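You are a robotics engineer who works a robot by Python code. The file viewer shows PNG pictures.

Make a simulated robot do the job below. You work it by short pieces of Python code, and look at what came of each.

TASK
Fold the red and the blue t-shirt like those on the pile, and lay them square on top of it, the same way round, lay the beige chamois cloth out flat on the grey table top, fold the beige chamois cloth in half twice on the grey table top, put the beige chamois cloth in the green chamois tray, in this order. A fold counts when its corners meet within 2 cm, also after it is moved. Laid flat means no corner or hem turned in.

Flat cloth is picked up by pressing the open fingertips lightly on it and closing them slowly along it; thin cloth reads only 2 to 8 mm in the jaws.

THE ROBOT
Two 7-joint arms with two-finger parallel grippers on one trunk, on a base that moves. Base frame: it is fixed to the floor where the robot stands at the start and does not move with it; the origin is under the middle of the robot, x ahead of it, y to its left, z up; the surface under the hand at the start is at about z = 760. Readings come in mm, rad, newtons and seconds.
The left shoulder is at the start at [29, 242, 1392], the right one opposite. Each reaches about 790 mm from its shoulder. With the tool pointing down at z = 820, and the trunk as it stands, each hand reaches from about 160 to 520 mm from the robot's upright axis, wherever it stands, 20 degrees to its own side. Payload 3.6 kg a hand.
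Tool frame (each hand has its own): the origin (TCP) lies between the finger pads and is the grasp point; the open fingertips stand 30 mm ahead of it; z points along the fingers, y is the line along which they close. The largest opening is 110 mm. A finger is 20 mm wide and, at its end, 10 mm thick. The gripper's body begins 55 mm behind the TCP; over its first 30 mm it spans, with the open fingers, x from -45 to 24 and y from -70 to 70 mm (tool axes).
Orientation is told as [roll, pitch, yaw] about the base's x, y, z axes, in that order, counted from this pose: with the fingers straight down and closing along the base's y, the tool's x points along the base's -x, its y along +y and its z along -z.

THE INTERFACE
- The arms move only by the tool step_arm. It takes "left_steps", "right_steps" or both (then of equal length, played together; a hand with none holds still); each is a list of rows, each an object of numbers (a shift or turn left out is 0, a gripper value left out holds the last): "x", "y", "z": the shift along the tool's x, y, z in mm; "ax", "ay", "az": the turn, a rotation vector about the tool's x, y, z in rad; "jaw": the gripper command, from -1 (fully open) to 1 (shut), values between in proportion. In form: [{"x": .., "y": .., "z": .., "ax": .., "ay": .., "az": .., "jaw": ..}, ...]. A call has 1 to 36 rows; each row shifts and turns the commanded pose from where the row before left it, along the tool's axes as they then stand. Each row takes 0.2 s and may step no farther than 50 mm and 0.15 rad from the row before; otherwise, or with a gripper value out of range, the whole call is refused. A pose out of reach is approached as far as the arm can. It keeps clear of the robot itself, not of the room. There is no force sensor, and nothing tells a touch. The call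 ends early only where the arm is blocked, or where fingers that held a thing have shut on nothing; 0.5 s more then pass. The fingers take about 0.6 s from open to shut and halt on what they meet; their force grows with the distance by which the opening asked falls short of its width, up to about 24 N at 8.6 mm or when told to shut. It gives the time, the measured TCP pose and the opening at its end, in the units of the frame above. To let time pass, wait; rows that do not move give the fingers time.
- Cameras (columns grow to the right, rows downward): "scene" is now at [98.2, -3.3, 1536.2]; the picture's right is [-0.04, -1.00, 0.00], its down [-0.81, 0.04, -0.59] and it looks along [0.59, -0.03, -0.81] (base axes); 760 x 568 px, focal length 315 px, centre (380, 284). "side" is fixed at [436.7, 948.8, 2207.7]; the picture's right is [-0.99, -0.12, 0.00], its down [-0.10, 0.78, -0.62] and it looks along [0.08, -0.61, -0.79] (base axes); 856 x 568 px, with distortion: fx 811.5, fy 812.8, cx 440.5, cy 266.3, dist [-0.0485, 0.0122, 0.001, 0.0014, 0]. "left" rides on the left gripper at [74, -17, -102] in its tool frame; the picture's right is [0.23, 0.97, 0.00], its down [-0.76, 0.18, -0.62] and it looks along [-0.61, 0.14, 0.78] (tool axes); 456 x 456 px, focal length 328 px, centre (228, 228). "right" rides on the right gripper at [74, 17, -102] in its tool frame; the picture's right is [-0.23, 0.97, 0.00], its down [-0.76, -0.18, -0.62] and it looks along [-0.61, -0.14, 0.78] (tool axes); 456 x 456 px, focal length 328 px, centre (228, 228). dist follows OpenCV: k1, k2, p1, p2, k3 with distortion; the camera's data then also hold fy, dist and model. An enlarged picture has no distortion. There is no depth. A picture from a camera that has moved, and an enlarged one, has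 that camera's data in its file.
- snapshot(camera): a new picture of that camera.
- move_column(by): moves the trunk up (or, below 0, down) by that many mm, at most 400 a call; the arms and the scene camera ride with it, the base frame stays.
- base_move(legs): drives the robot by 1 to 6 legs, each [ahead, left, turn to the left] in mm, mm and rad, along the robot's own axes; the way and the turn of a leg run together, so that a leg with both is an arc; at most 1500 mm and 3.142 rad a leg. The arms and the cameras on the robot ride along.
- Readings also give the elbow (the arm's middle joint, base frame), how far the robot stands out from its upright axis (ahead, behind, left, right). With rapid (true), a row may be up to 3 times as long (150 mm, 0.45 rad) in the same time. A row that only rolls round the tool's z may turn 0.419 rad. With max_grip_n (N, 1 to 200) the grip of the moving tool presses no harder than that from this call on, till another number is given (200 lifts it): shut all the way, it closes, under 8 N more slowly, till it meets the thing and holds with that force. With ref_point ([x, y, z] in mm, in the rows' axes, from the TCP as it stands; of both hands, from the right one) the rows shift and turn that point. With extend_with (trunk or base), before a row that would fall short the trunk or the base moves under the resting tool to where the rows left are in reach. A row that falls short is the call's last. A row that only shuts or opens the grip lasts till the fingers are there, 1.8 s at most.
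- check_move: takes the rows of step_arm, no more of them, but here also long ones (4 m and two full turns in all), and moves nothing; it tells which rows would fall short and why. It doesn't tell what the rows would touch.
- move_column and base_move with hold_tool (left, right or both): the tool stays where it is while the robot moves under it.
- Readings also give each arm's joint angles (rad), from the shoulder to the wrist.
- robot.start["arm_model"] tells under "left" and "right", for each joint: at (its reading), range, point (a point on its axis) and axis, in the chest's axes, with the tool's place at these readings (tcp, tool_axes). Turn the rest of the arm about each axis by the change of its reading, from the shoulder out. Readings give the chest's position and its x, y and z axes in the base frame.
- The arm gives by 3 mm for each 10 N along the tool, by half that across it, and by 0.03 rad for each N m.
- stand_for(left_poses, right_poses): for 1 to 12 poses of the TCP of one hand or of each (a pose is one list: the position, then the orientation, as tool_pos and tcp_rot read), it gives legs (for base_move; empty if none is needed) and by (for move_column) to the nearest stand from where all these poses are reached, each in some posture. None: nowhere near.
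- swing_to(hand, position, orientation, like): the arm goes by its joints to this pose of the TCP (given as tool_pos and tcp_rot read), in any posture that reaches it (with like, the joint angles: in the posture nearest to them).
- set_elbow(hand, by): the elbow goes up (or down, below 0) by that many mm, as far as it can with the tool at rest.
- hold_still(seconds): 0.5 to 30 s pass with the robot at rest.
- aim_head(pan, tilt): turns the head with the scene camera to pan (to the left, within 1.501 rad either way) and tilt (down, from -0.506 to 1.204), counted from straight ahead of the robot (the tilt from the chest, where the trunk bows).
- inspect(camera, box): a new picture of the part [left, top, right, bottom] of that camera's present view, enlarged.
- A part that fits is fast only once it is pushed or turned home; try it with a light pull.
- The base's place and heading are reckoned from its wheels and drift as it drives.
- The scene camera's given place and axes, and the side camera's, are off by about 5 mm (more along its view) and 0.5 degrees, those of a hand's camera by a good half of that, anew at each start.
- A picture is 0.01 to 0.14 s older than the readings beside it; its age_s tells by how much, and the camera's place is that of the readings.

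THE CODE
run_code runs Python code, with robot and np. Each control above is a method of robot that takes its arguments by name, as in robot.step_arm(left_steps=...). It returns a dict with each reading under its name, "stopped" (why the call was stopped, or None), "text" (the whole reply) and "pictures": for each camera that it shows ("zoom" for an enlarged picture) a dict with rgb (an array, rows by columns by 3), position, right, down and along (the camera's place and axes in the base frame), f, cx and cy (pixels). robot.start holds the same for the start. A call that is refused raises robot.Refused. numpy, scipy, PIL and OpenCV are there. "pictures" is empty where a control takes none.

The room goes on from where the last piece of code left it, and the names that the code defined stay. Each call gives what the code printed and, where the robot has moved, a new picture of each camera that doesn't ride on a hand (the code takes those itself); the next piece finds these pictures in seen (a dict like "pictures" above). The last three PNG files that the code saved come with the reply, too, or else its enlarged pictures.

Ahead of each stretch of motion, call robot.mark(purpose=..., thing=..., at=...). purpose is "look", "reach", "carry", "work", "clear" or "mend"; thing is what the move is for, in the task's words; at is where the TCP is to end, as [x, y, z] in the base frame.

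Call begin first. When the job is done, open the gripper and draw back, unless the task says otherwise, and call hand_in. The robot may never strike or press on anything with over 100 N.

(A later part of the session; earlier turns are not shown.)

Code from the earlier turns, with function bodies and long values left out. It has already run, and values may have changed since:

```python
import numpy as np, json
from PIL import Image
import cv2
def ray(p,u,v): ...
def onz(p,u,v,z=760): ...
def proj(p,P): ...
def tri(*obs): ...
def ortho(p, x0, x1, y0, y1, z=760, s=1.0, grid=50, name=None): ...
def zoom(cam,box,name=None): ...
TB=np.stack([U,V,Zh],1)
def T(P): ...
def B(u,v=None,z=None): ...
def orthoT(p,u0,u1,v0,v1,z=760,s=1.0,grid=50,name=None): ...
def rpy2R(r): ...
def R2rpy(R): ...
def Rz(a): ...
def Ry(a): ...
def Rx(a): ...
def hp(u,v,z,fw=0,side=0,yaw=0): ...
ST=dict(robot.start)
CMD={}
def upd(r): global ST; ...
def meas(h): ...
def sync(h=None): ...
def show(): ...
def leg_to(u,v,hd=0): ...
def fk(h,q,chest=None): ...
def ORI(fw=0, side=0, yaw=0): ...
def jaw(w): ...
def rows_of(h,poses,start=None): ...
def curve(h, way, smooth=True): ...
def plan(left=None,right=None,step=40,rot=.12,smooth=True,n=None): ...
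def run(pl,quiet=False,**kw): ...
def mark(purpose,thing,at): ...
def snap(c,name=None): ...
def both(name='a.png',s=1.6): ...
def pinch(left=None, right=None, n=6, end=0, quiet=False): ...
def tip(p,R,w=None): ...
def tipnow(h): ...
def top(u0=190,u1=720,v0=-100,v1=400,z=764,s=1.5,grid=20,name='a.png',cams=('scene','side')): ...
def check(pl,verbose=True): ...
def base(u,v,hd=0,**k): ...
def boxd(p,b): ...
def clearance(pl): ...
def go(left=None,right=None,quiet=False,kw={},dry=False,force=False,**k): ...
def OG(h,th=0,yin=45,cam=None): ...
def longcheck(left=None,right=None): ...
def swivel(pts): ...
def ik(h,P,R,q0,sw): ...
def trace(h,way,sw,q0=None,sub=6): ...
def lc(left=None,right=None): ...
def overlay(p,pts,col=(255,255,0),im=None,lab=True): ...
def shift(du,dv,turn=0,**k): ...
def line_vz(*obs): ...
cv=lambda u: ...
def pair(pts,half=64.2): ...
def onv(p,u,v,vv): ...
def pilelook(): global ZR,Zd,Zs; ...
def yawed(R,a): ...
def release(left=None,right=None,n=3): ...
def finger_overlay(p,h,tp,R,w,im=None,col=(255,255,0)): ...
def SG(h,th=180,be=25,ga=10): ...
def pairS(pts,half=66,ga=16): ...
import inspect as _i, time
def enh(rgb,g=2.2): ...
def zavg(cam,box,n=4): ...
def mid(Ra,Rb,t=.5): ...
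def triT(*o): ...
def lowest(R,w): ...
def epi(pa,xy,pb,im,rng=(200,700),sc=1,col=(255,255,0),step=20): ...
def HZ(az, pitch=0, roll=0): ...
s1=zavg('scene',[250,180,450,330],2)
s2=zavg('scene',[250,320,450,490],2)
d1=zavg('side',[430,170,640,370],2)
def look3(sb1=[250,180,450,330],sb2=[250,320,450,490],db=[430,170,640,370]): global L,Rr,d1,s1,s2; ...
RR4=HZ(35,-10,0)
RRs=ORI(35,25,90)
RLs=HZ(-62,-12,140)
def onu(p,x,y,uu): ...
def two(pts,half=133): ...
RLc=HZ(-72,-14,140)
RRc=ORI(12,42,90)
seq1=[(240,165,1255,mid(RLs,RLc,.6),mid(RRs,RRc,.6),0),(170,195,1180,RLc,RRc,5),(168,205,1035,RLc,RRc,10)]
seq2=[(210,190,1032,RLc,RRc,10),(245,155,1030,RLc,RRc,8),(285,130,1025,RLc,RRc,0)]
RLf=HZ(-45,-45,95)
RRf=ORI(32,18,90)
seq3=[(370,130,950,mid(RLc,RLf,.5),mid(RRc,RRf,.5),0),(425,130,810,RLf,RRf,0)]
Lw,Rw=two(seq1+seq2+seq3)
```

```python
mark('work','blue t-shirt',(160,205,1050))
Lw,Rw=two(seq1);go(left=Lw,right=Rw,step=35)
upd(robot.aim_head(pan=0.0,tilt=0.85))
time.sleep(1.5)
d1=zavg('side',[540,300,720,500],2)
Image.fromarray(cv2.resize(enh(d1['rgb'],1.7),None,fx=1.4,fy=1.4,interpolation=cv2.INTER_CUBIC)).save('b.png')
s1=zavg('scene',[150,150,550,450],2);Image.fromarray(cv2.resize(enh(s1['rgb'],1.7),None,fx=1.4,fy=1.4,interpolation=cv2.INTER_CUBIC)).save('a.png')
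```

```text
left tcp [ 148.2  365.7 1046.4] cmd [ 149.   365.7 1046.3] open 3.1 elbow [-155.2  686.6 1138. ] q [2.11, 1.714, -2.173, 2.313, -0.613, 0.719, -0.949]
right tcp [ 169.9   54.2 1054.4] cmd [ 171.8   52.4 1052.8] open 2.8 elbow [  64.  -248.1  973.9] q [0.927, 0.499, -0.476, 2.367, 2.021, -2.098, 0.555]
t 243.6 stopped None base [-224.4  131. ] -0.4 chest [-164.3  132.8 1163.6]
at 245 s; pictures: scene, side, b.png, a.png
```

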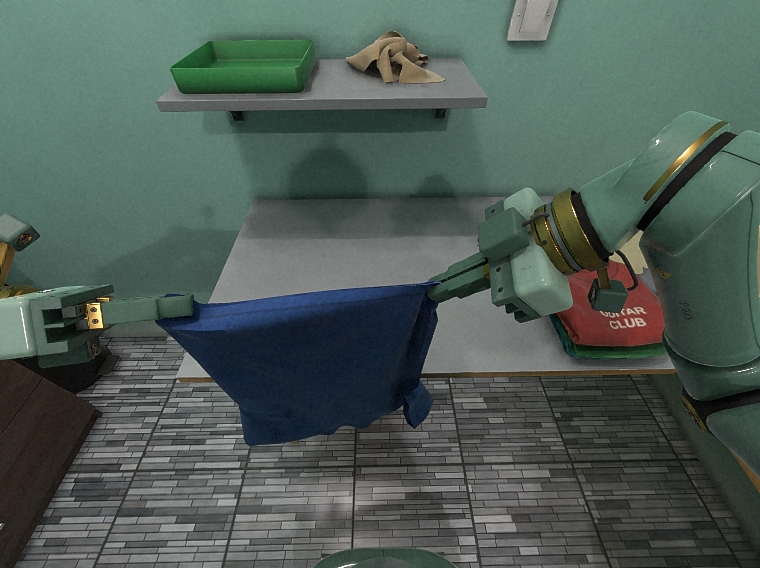

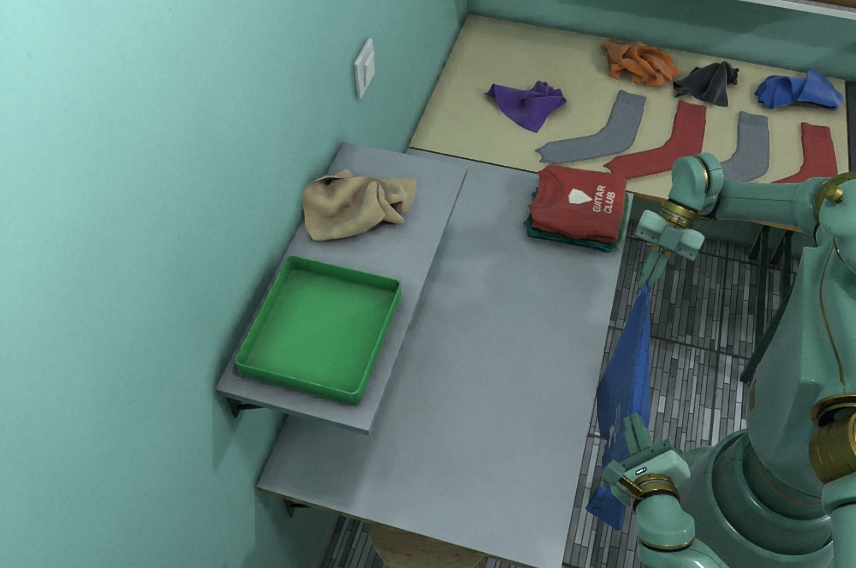

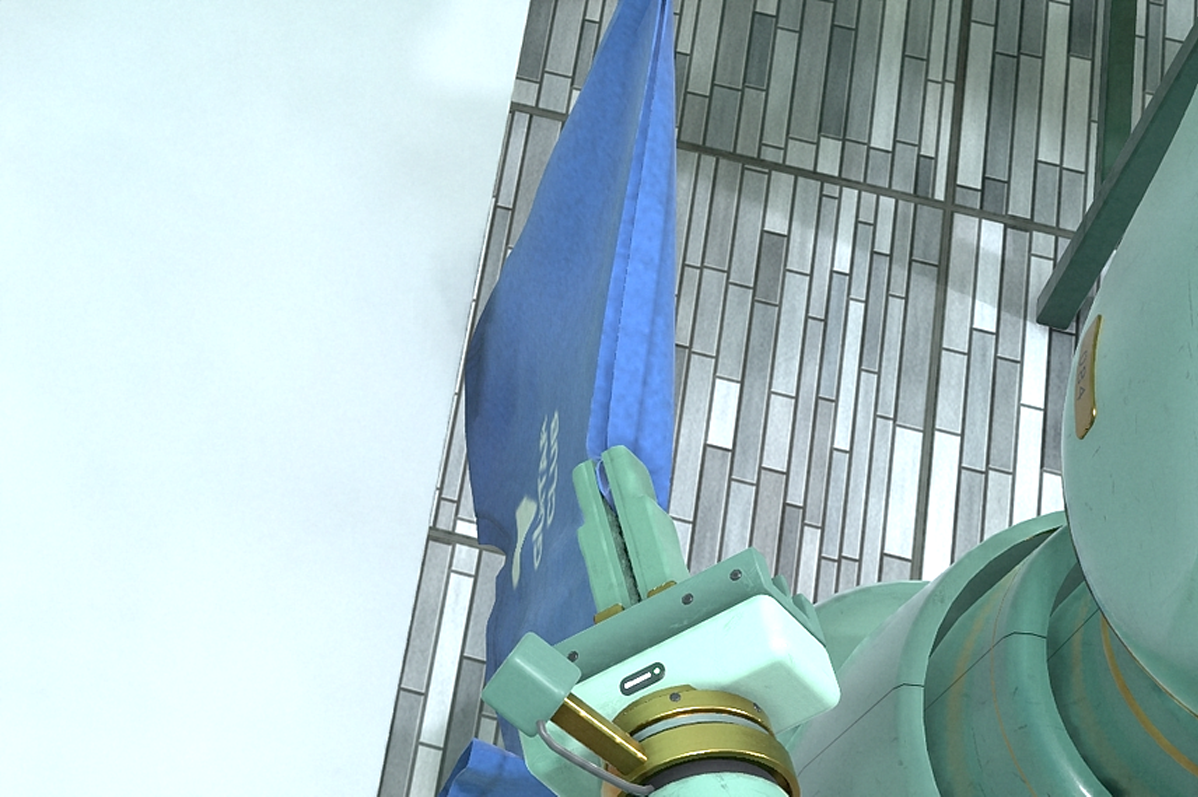

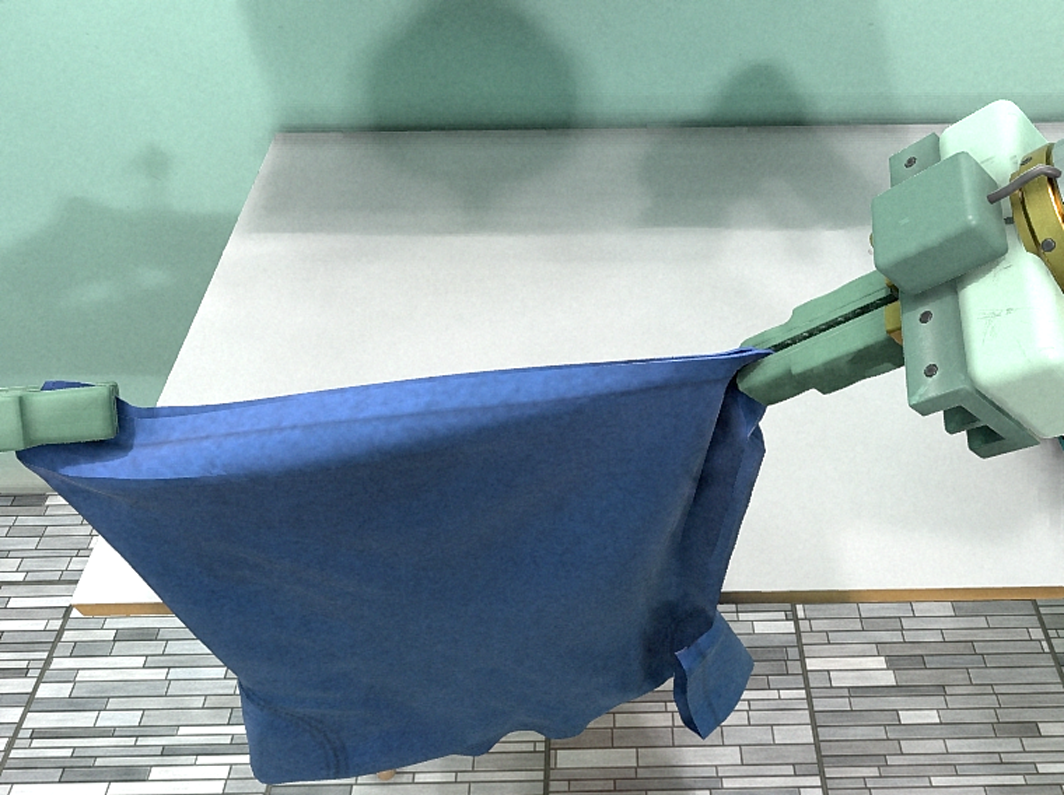

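```python
d1=zavg('side',[560,465,650,545],3)
Image.fromarray(enh(d1['rgb'],2.0)).save('b.png')
S=snap('scene')
for xy in[(100,412),(20,363),(0,360),(18,567)]: print(xy,[tuple(T(onz(S,*xy,z))) for z in(0,400,800)])
s1=zavg('scene',[0,300,200,568],1);Image.fromarray(enh(s1['rgb'],2.2)).save('a.png')
```

```text
(100, 412) [(np.float64(409.6), np.float64(1272.7), np.float64(0.0)), (np.float64(267.5), np.float64(924.9), np.float64(400.0)), (np.float64(125.4), np.float64(577.1), np.float64(800.0))]
(20, 363) [(np.float64(631.5), np.float64(1762.8), np.float64(0.0)), (np.float64(421.8), np.float64(1265.5), np.float64(400.0)), (np.float64(212.0), np.float64(768.3), np.float64(800.0))]
(0, 360) [(np.float64(647.2), np.float64(1865.5), np.float64(0.0)), (np.float64(432.7), np.float64(1336.9), np.float64(400.0)), (np.float64(218.1), np.float64(808.3), np.float64(800.0))]
(18, 567) [(np.float64(-61.7), np.float64(1253.4), np.float64(0.0)), (np.float64(-60.0), np.float64(911.5), np.float64(400.0)), (np.float64(-58.4), np.float64(569.6), np.float64(800.0))]
at 245 s; pictures: b.png, a.png
```

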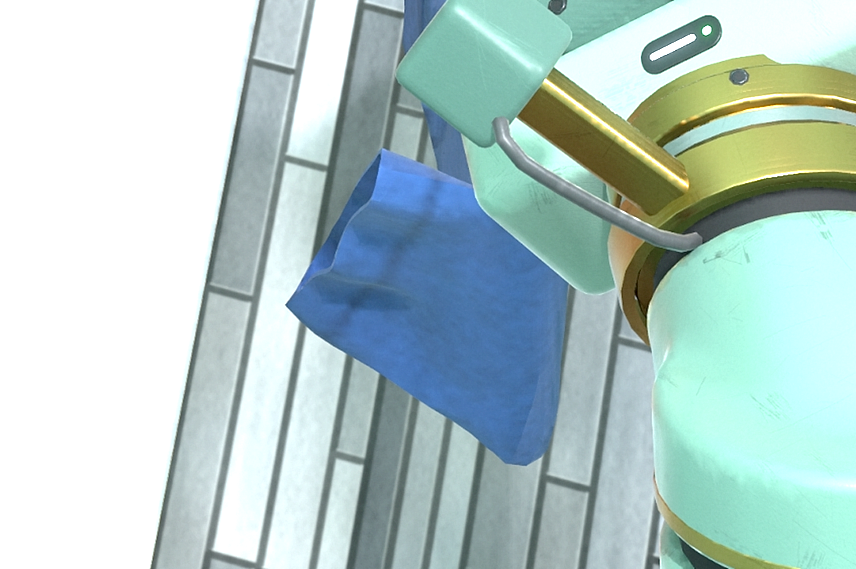

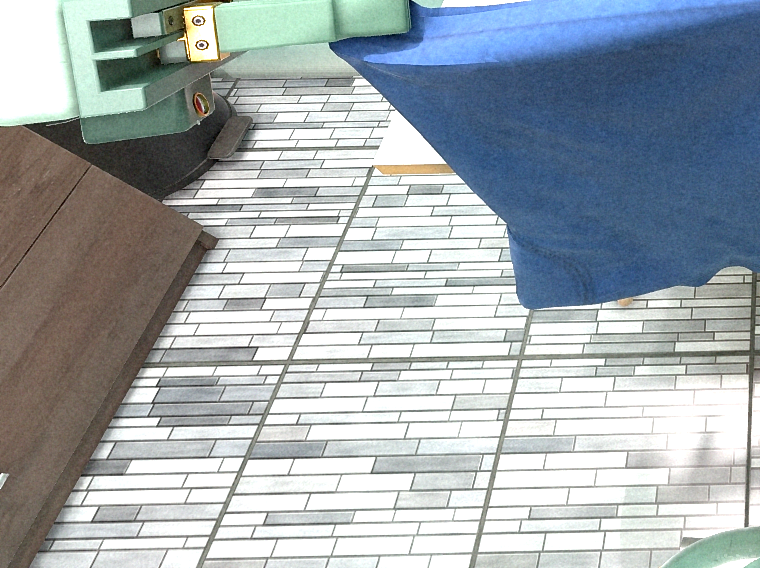

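```python
seq2=[(203,200,1034,RLc,RRc,6),(214,165,1033,RLc,RRc,5),(232,138,1032,RLc,RRc,4)]
Lw,Rw=two(seq2);go(left=Lw,right=Rw,step=18,quiet=True)
d1=zavg('side',[540,420,660,540],3)
Image.fromarray(enh(d1['rgb'],1.8)).save('b.png')
s1=zavg('scene',[170,270,370,470],1);Image.fromarray(enh(s1['rgb'],1.8)).save('a.png')
```

```text
at 248 s; pictures: scene, side, b.png, a.png
```

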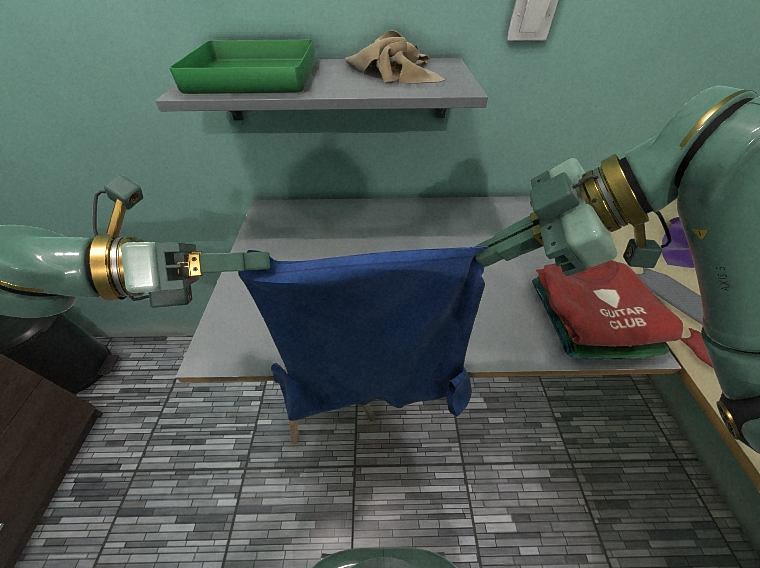

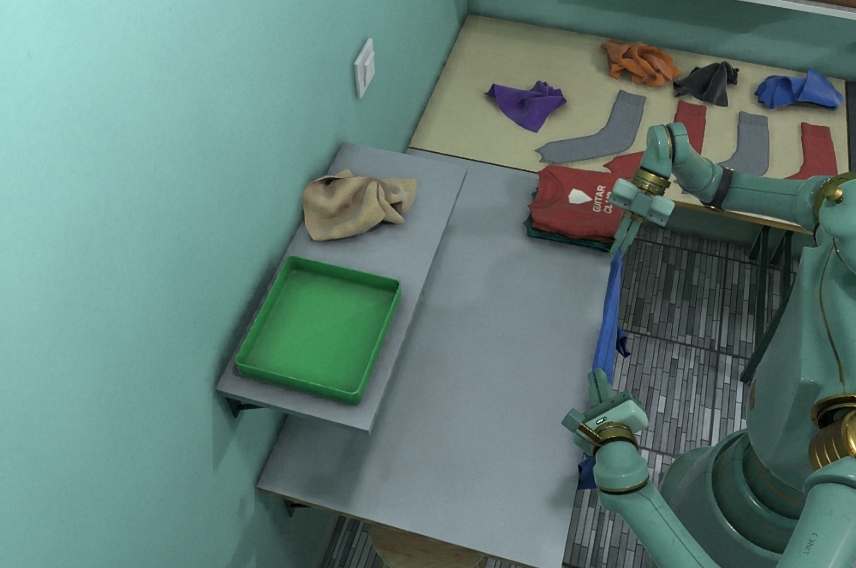

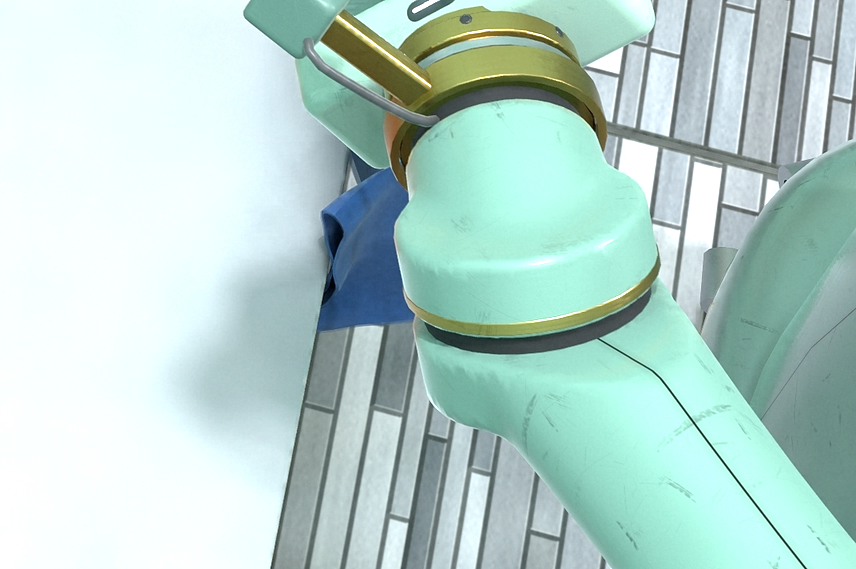

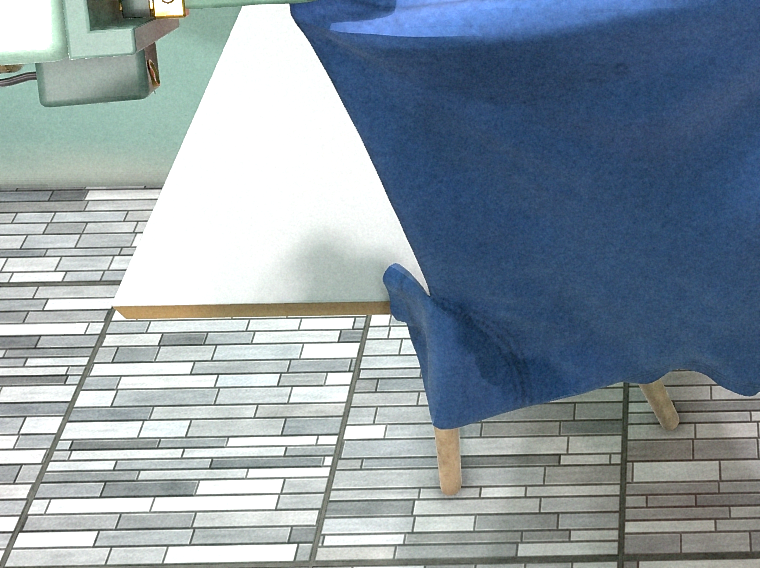

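```python
seq=[(255,116,1032,RLc,RRc,2),(300,108,1028,RLc,RRc,0),(385,108,965,mid(RLc,RLf,.5),mid(RRc,RRf,.5),0)]
Lw,Rw=two(seq);mark('work','blue t-shirt',(600,108,800));go(left=Lw,right=Rw,step=[18,25,35],quiet=True)
s1=zavg('scene',[200,200,560,470],1);Image.fromarray(cv2.resize(enh(s1['rgb'],1.7),None,fx=1.4,fy=1.4,interpolation=cv2.INTER_CUBIC)).save('a.png')
```

```text
at 250 s; pictures: scene, side, a.png
```

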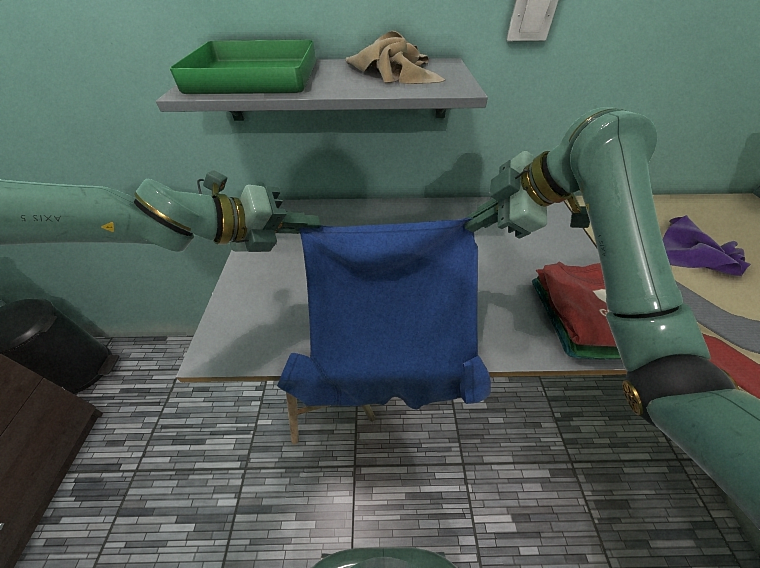

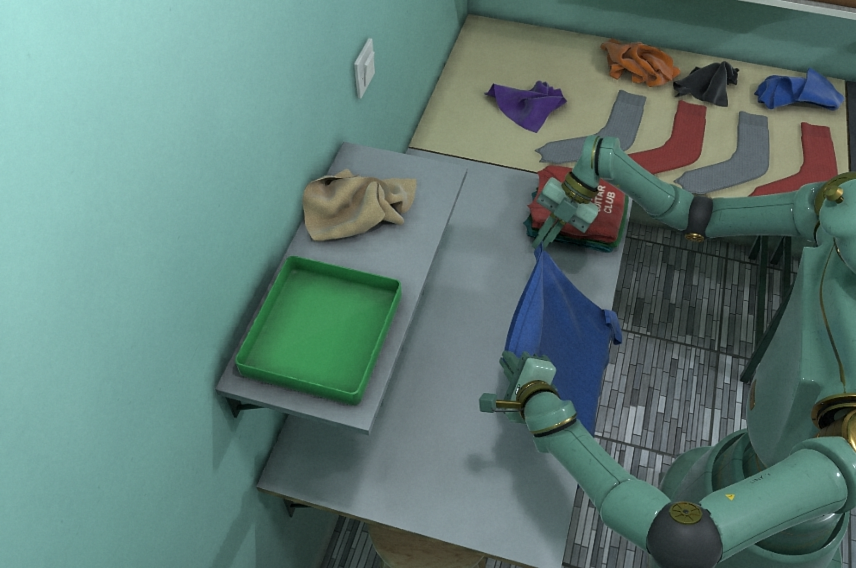

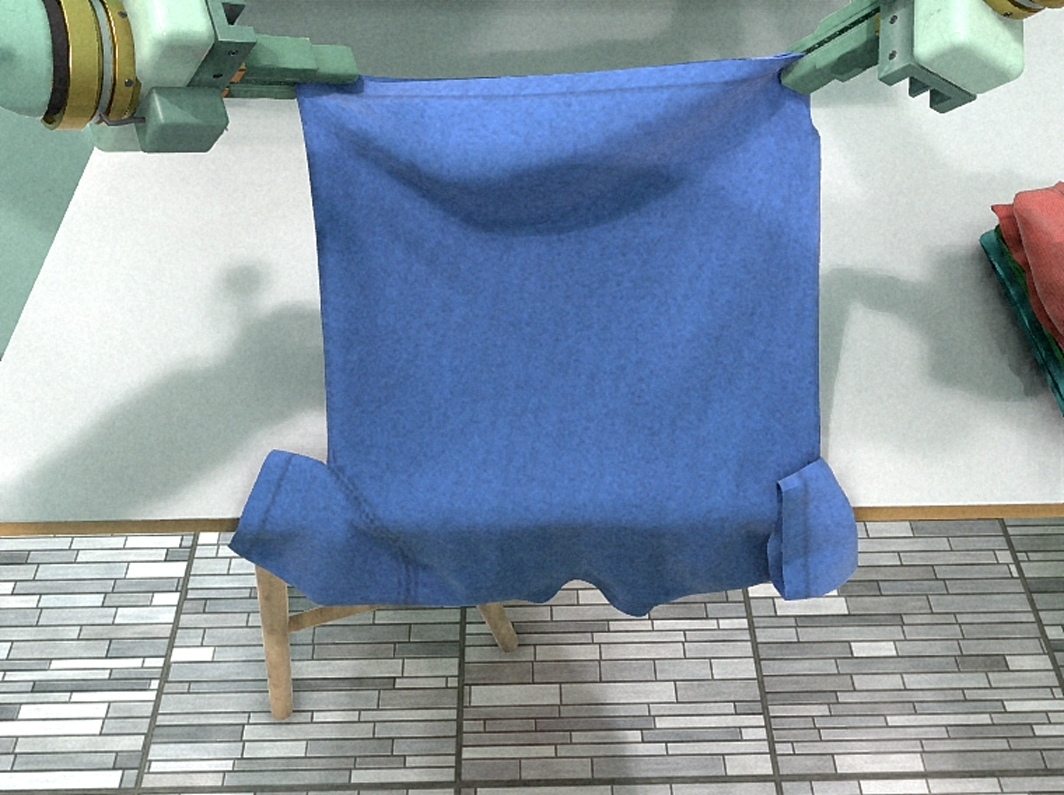

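```python
cl=onu(s1,640/1.4,615/1.4,203);print(cl,onu(s1,540/1.4,602/1.4,203));Lb=283+760-cl[2];print('length about',Lb)
Lw,Rw=two([(425,108,885,mid(RLc,RLf,.85),mid(RRc,RRf,.85),0),(440,108,800,RLf,RRf,0)])
go(left=Lw,right=Rw,quiet=True)
du=215+Lb-12-8-440;print(du)
shift(min(du,180),0)
ps=top(150,700,-200,400,s=1.2,grid=50)
```

```text
[203.   46.7 586.6] [203.  124.1 614.9]
length about 456.4
211.39999999999998
left tcp [601.4 256.9 826.1] cmd [601.4 256.9 826.1] open 3.1 elbow [ 329.7  472.2 1156.1] q [1.801, 0.384, -2.445, 1.295, 0.464, 0.04, -0.236]
right tcp [600.7 -29.7 821.6] cmd [600.7 -29.7 821.6] open 2.8 elbow [ 227.7 -160.4  920.7] q [0.766, 0.194, -0.372, 1.353, 0.885, -1.457, -0.744]
t 255.6 stopped None base [-46.4 129.7] 0.06 chest [  13.   130.8 1163.8]
at 256 s; pictures: scene, side, a.png
```

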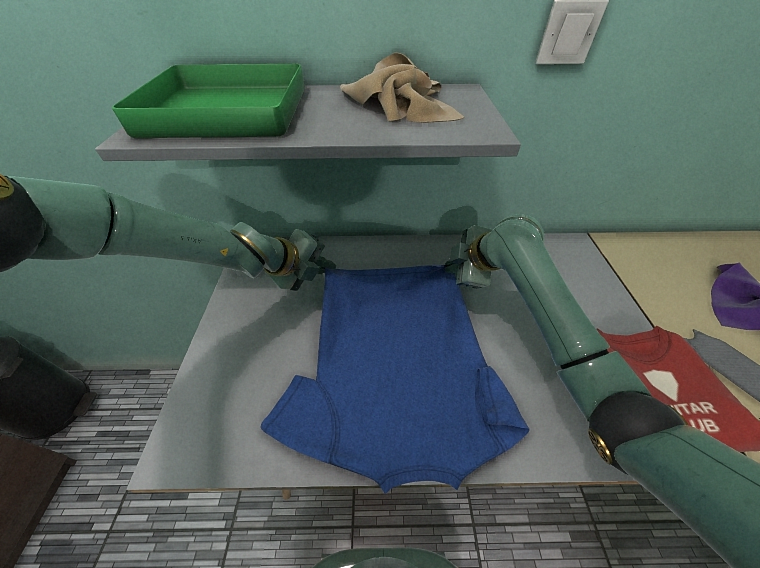

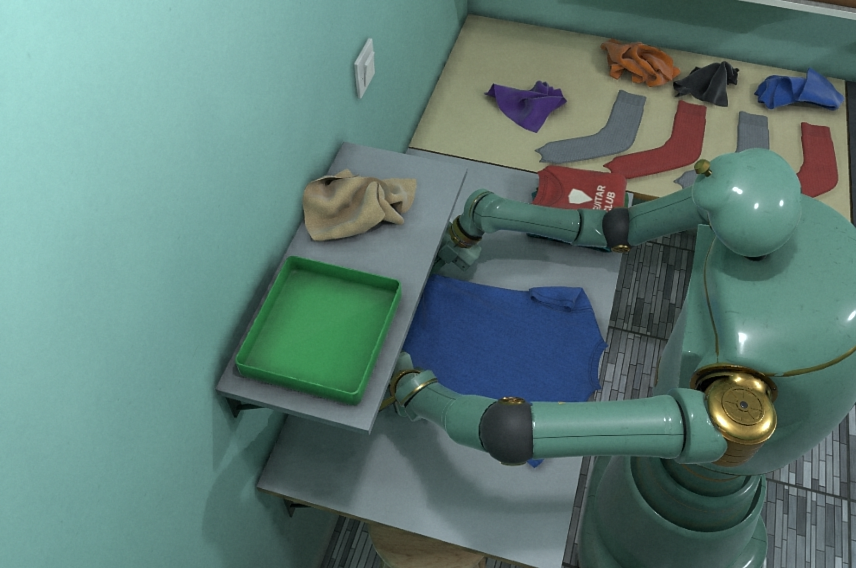

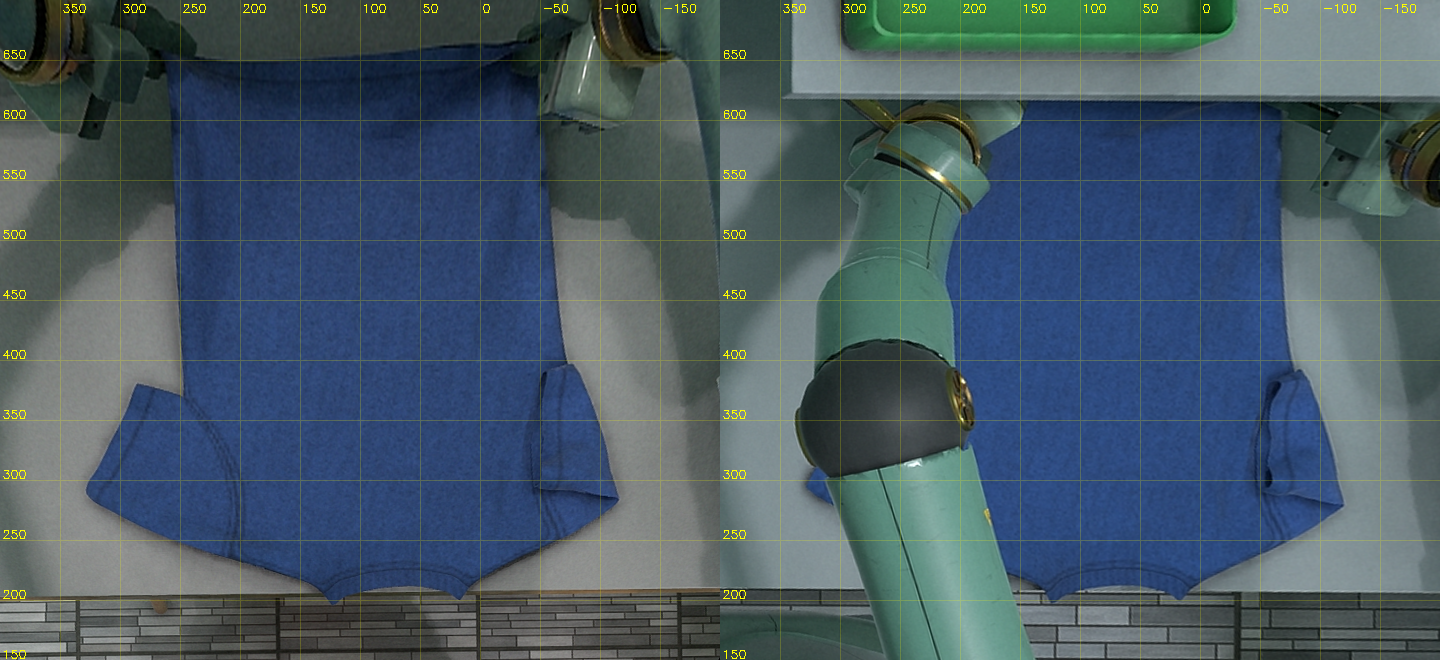

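```python
print(tipnow('left'),tipnow('right'))
RLf=CMD['left'][1];RRf=CMD['right'][1]
mark('work','blue t-shirt',(630,90,795))
go(left=[tip((632,230,785),RLf,0),tip((646,224,773),RLf,0)],right=[tip((620,-34,780),RRf,0),tip((625,-42,769),RRf,0)],step=14,quiet=True,force=True)
ps=top(150,700,-200,400,s=1.2,grid=50)
both('b.png');
```

```text
[616.6 241.9 805. ] [616.5 -21.7 797.4]
at 257 s; pictures: scene, side, a.png, b.png
```

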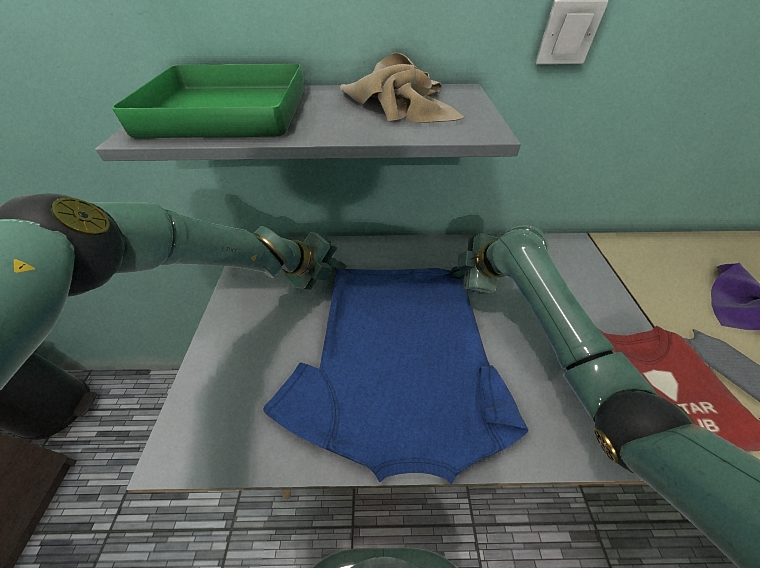

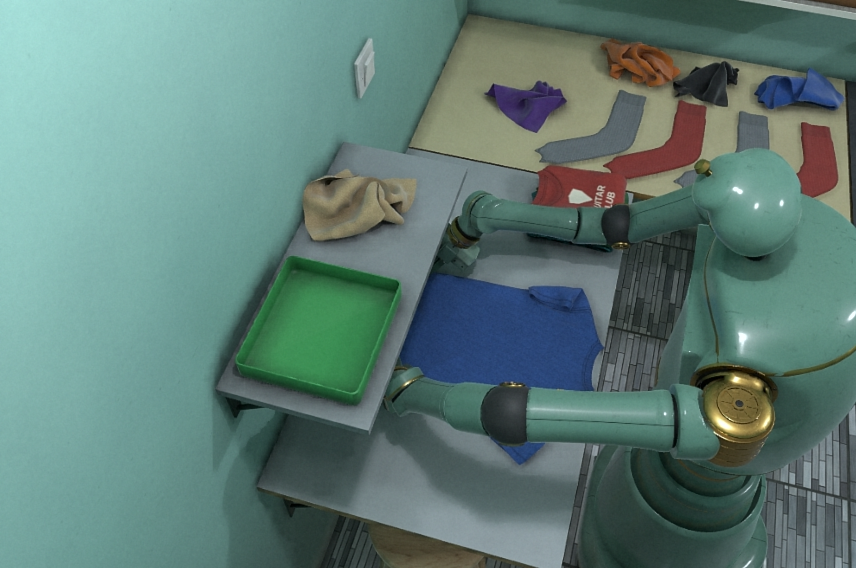

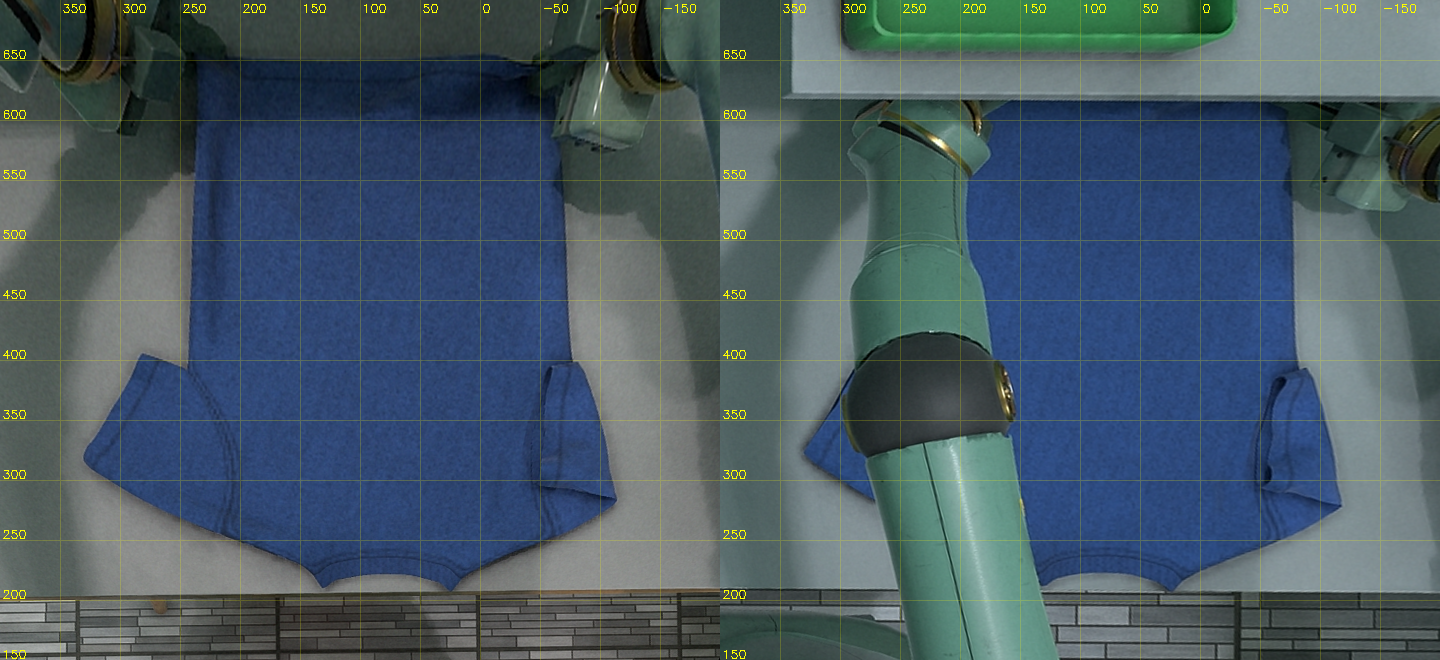

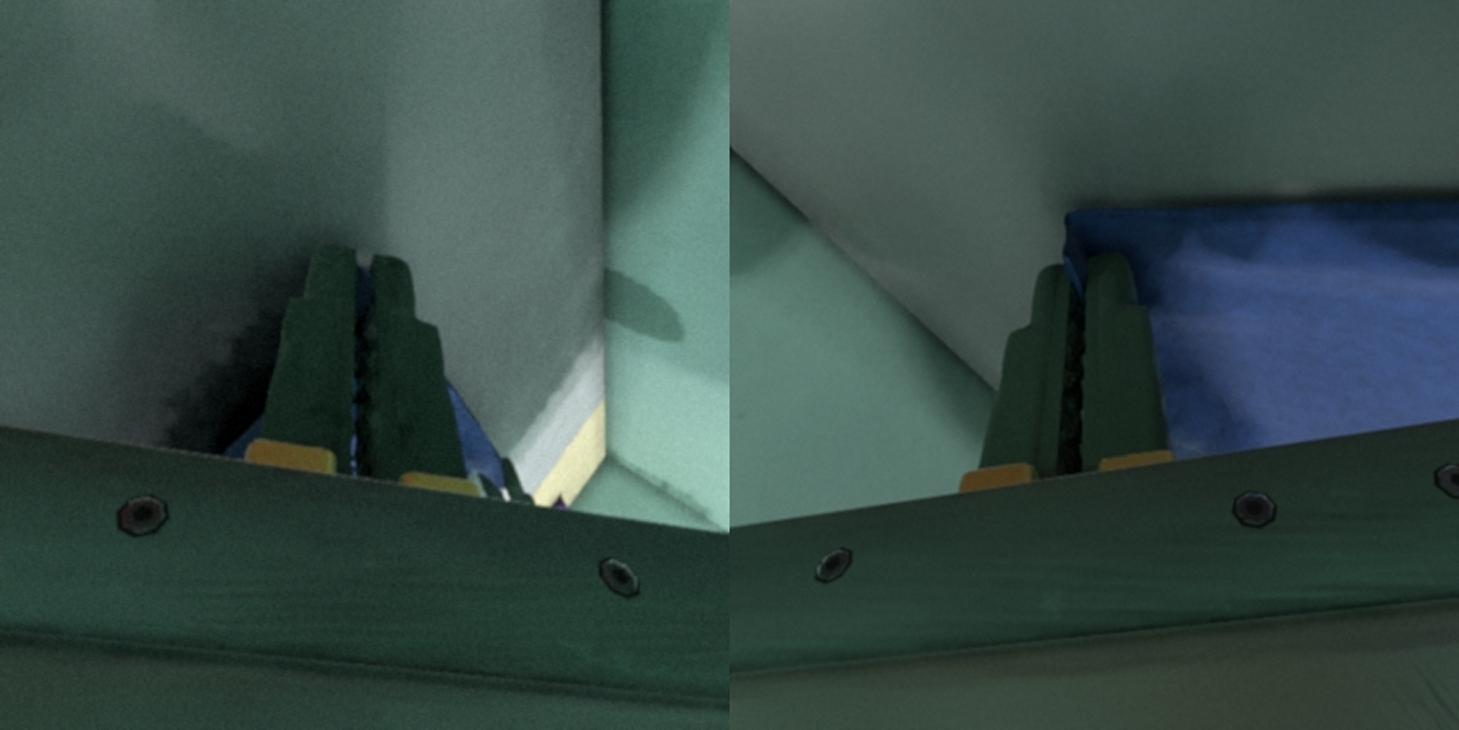

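```python
mark('clear','blue t-shirt',(650,100,840))
go(left=[tip((648,228,777),RLf,22),tip((655,252,783),RLf,24),tip((655,275,800),RLf,26)],
   right=[tip((636,-44,778),RRf,20),tip((662,-52,779),RRf,20),tip((672,-56,805),RRf,24)],step=12,quiet=False,force=True)
ps=top(150,700,-200,400,s=1.2,grid=50)
both('b.png');
```

```text
left tcp [639.6 290.  820.5] cmd [639.8 289.9 821.1] open 26.2 elbow [ 332.5  460.4 1139. ] q [1.747, 0.34, -2.491, 1.035, 0.265, 0.274, -0.126]
right tcp [656.1 -62.9 828.8] cmd [656.2 -64.  829.2] open 22.8 elbow [ 271.3 -160.   963.1] q [0.965, 0.188, -0.361, 1.012, 0.941, -1.335, -0.941]
t 259.6 stopped None base [-46.4 129.7] 0.06 chest [  13.5  131.  1163.1]
at 260 s; pictures: scene, side, a.png, b.png
```

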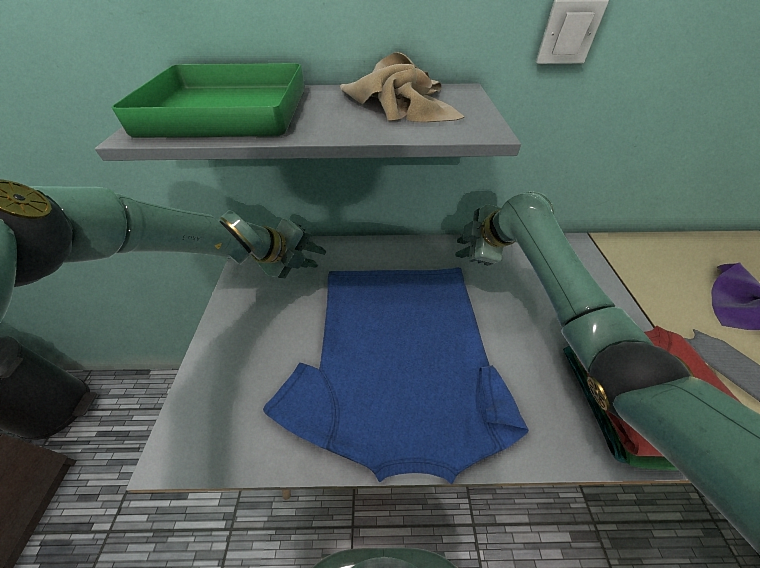

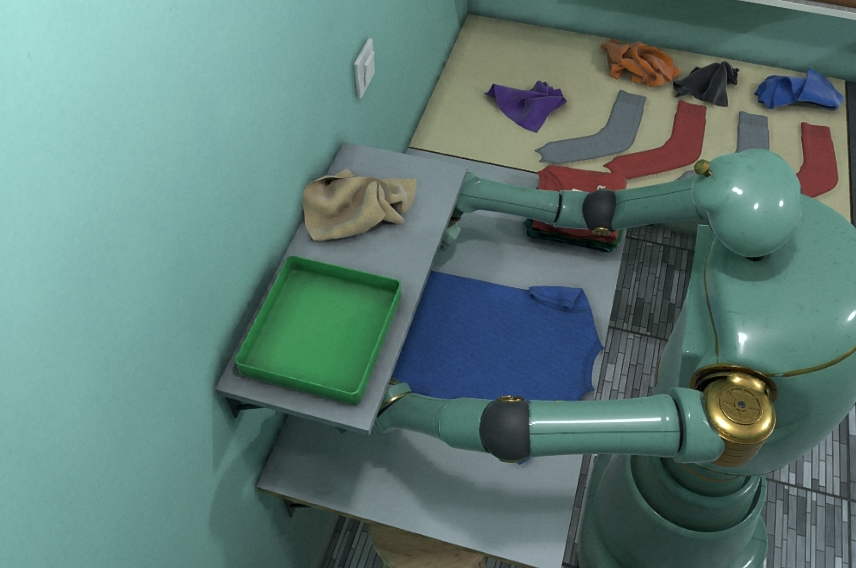

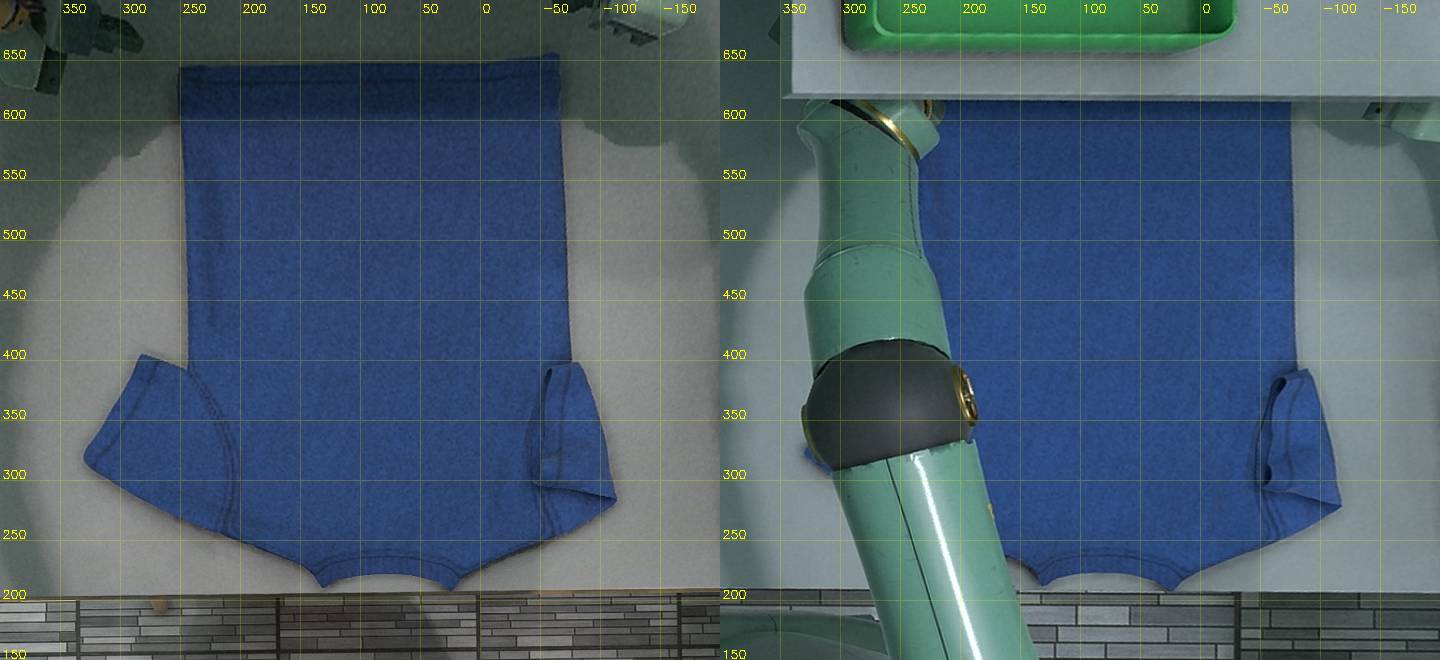

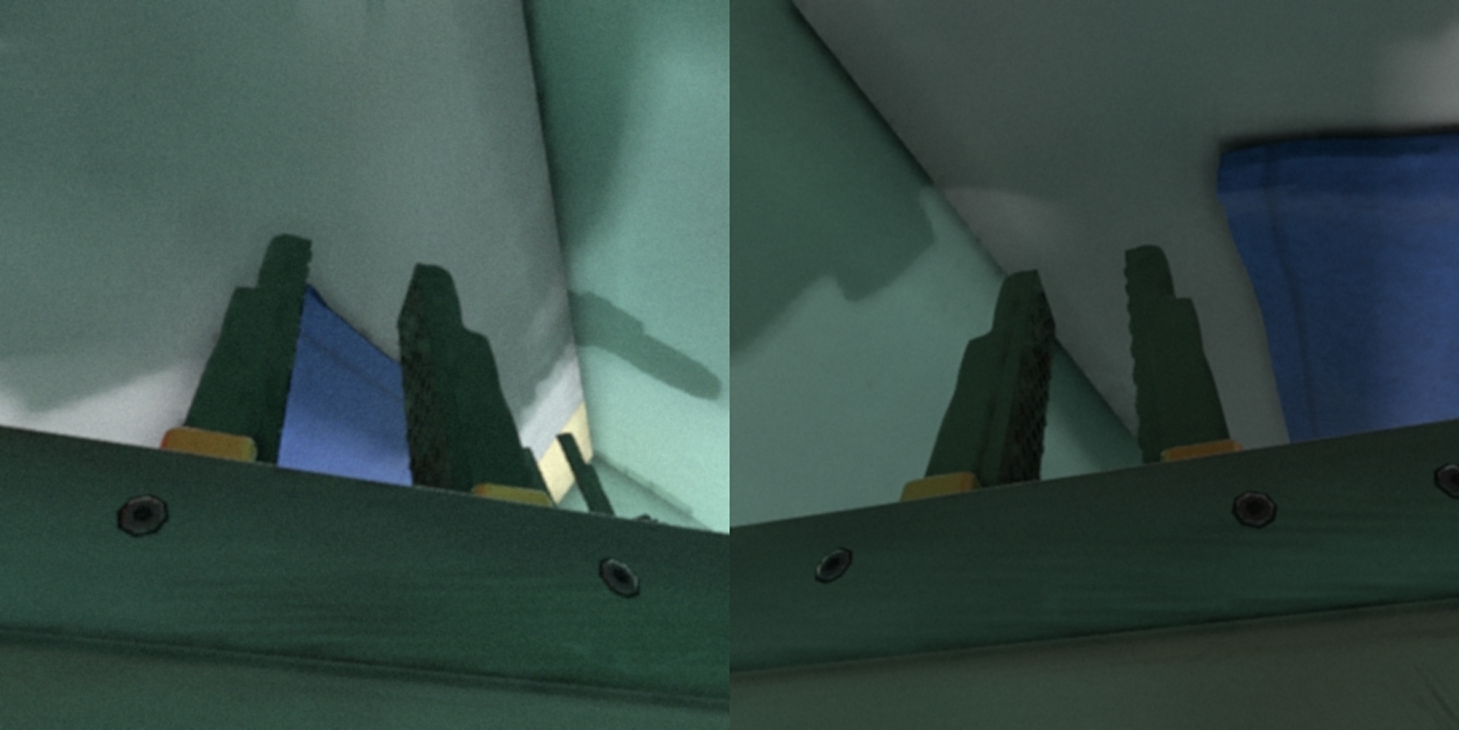

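```python
s1=zavg('scene',[460,355,545,460],3);d1=zavg('side',[520,275,600,325],3)
Image.fromarray(cv2.resize(enh(s1['rgb'],2.2),None,fx=1.5,fy=1.5,interpolation=cv2.INTER_CUBIC)).save('a.png')
Image.fromarray(cv2.resize(enh(d1['rgb'],2.0),None,fx=1.5,fy=1.5,interpolation=cv2.INTER_CUBIC)).save('b.png')
def outline(p,u0,u1,v0,v1,z=761.5,s=2,test=None):
    im=orthoT(p,u0,u1,v0,v1,z=z,s=s,grid=100000).astype(int)
    m=(test or (lambda r,g,b:(b>g*1.2+3)&(b>r*1.45)))(im[...,0],im[...,1],im[...,2]).astype(np.uint8)
    m=cv2.morphologyEx(m,cv2.MORPH_CLOSE,np.ones((5,5),np.uint8))
    c=max(cv2.findContours(m,cv2.RETR_EXTERNAL,cv2.CHAIN_APPROX_NONE)[0],key=cv2.contourArea)
    a=cv2.approxPolyDP(c,2.0*s,True)[:,0]
    return [(round(u1-y/s),round(v1-x/s)) for x,y in a]
S=zavg('scene',[245,250,545,495],2);print(outline(S,190,680,-150,360))
```

```text
[(656, -66), (659, -61), (649, 2), (646, 250), (621, 253), (542, 246), (394, 244), (406, 283), (384, 293), (326, 330), (317, 331), (274, 262), (230, 150), (211, 132), (220, 108), (222, 64), (216, 35), (208, 24), (220, 14), (228, 1), (258, -74), (278, -110), (287, -114), (346, -102), (390, -88), (399, -82), (400, -77)]
at 260 s; pictures: a.png, b.png
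```

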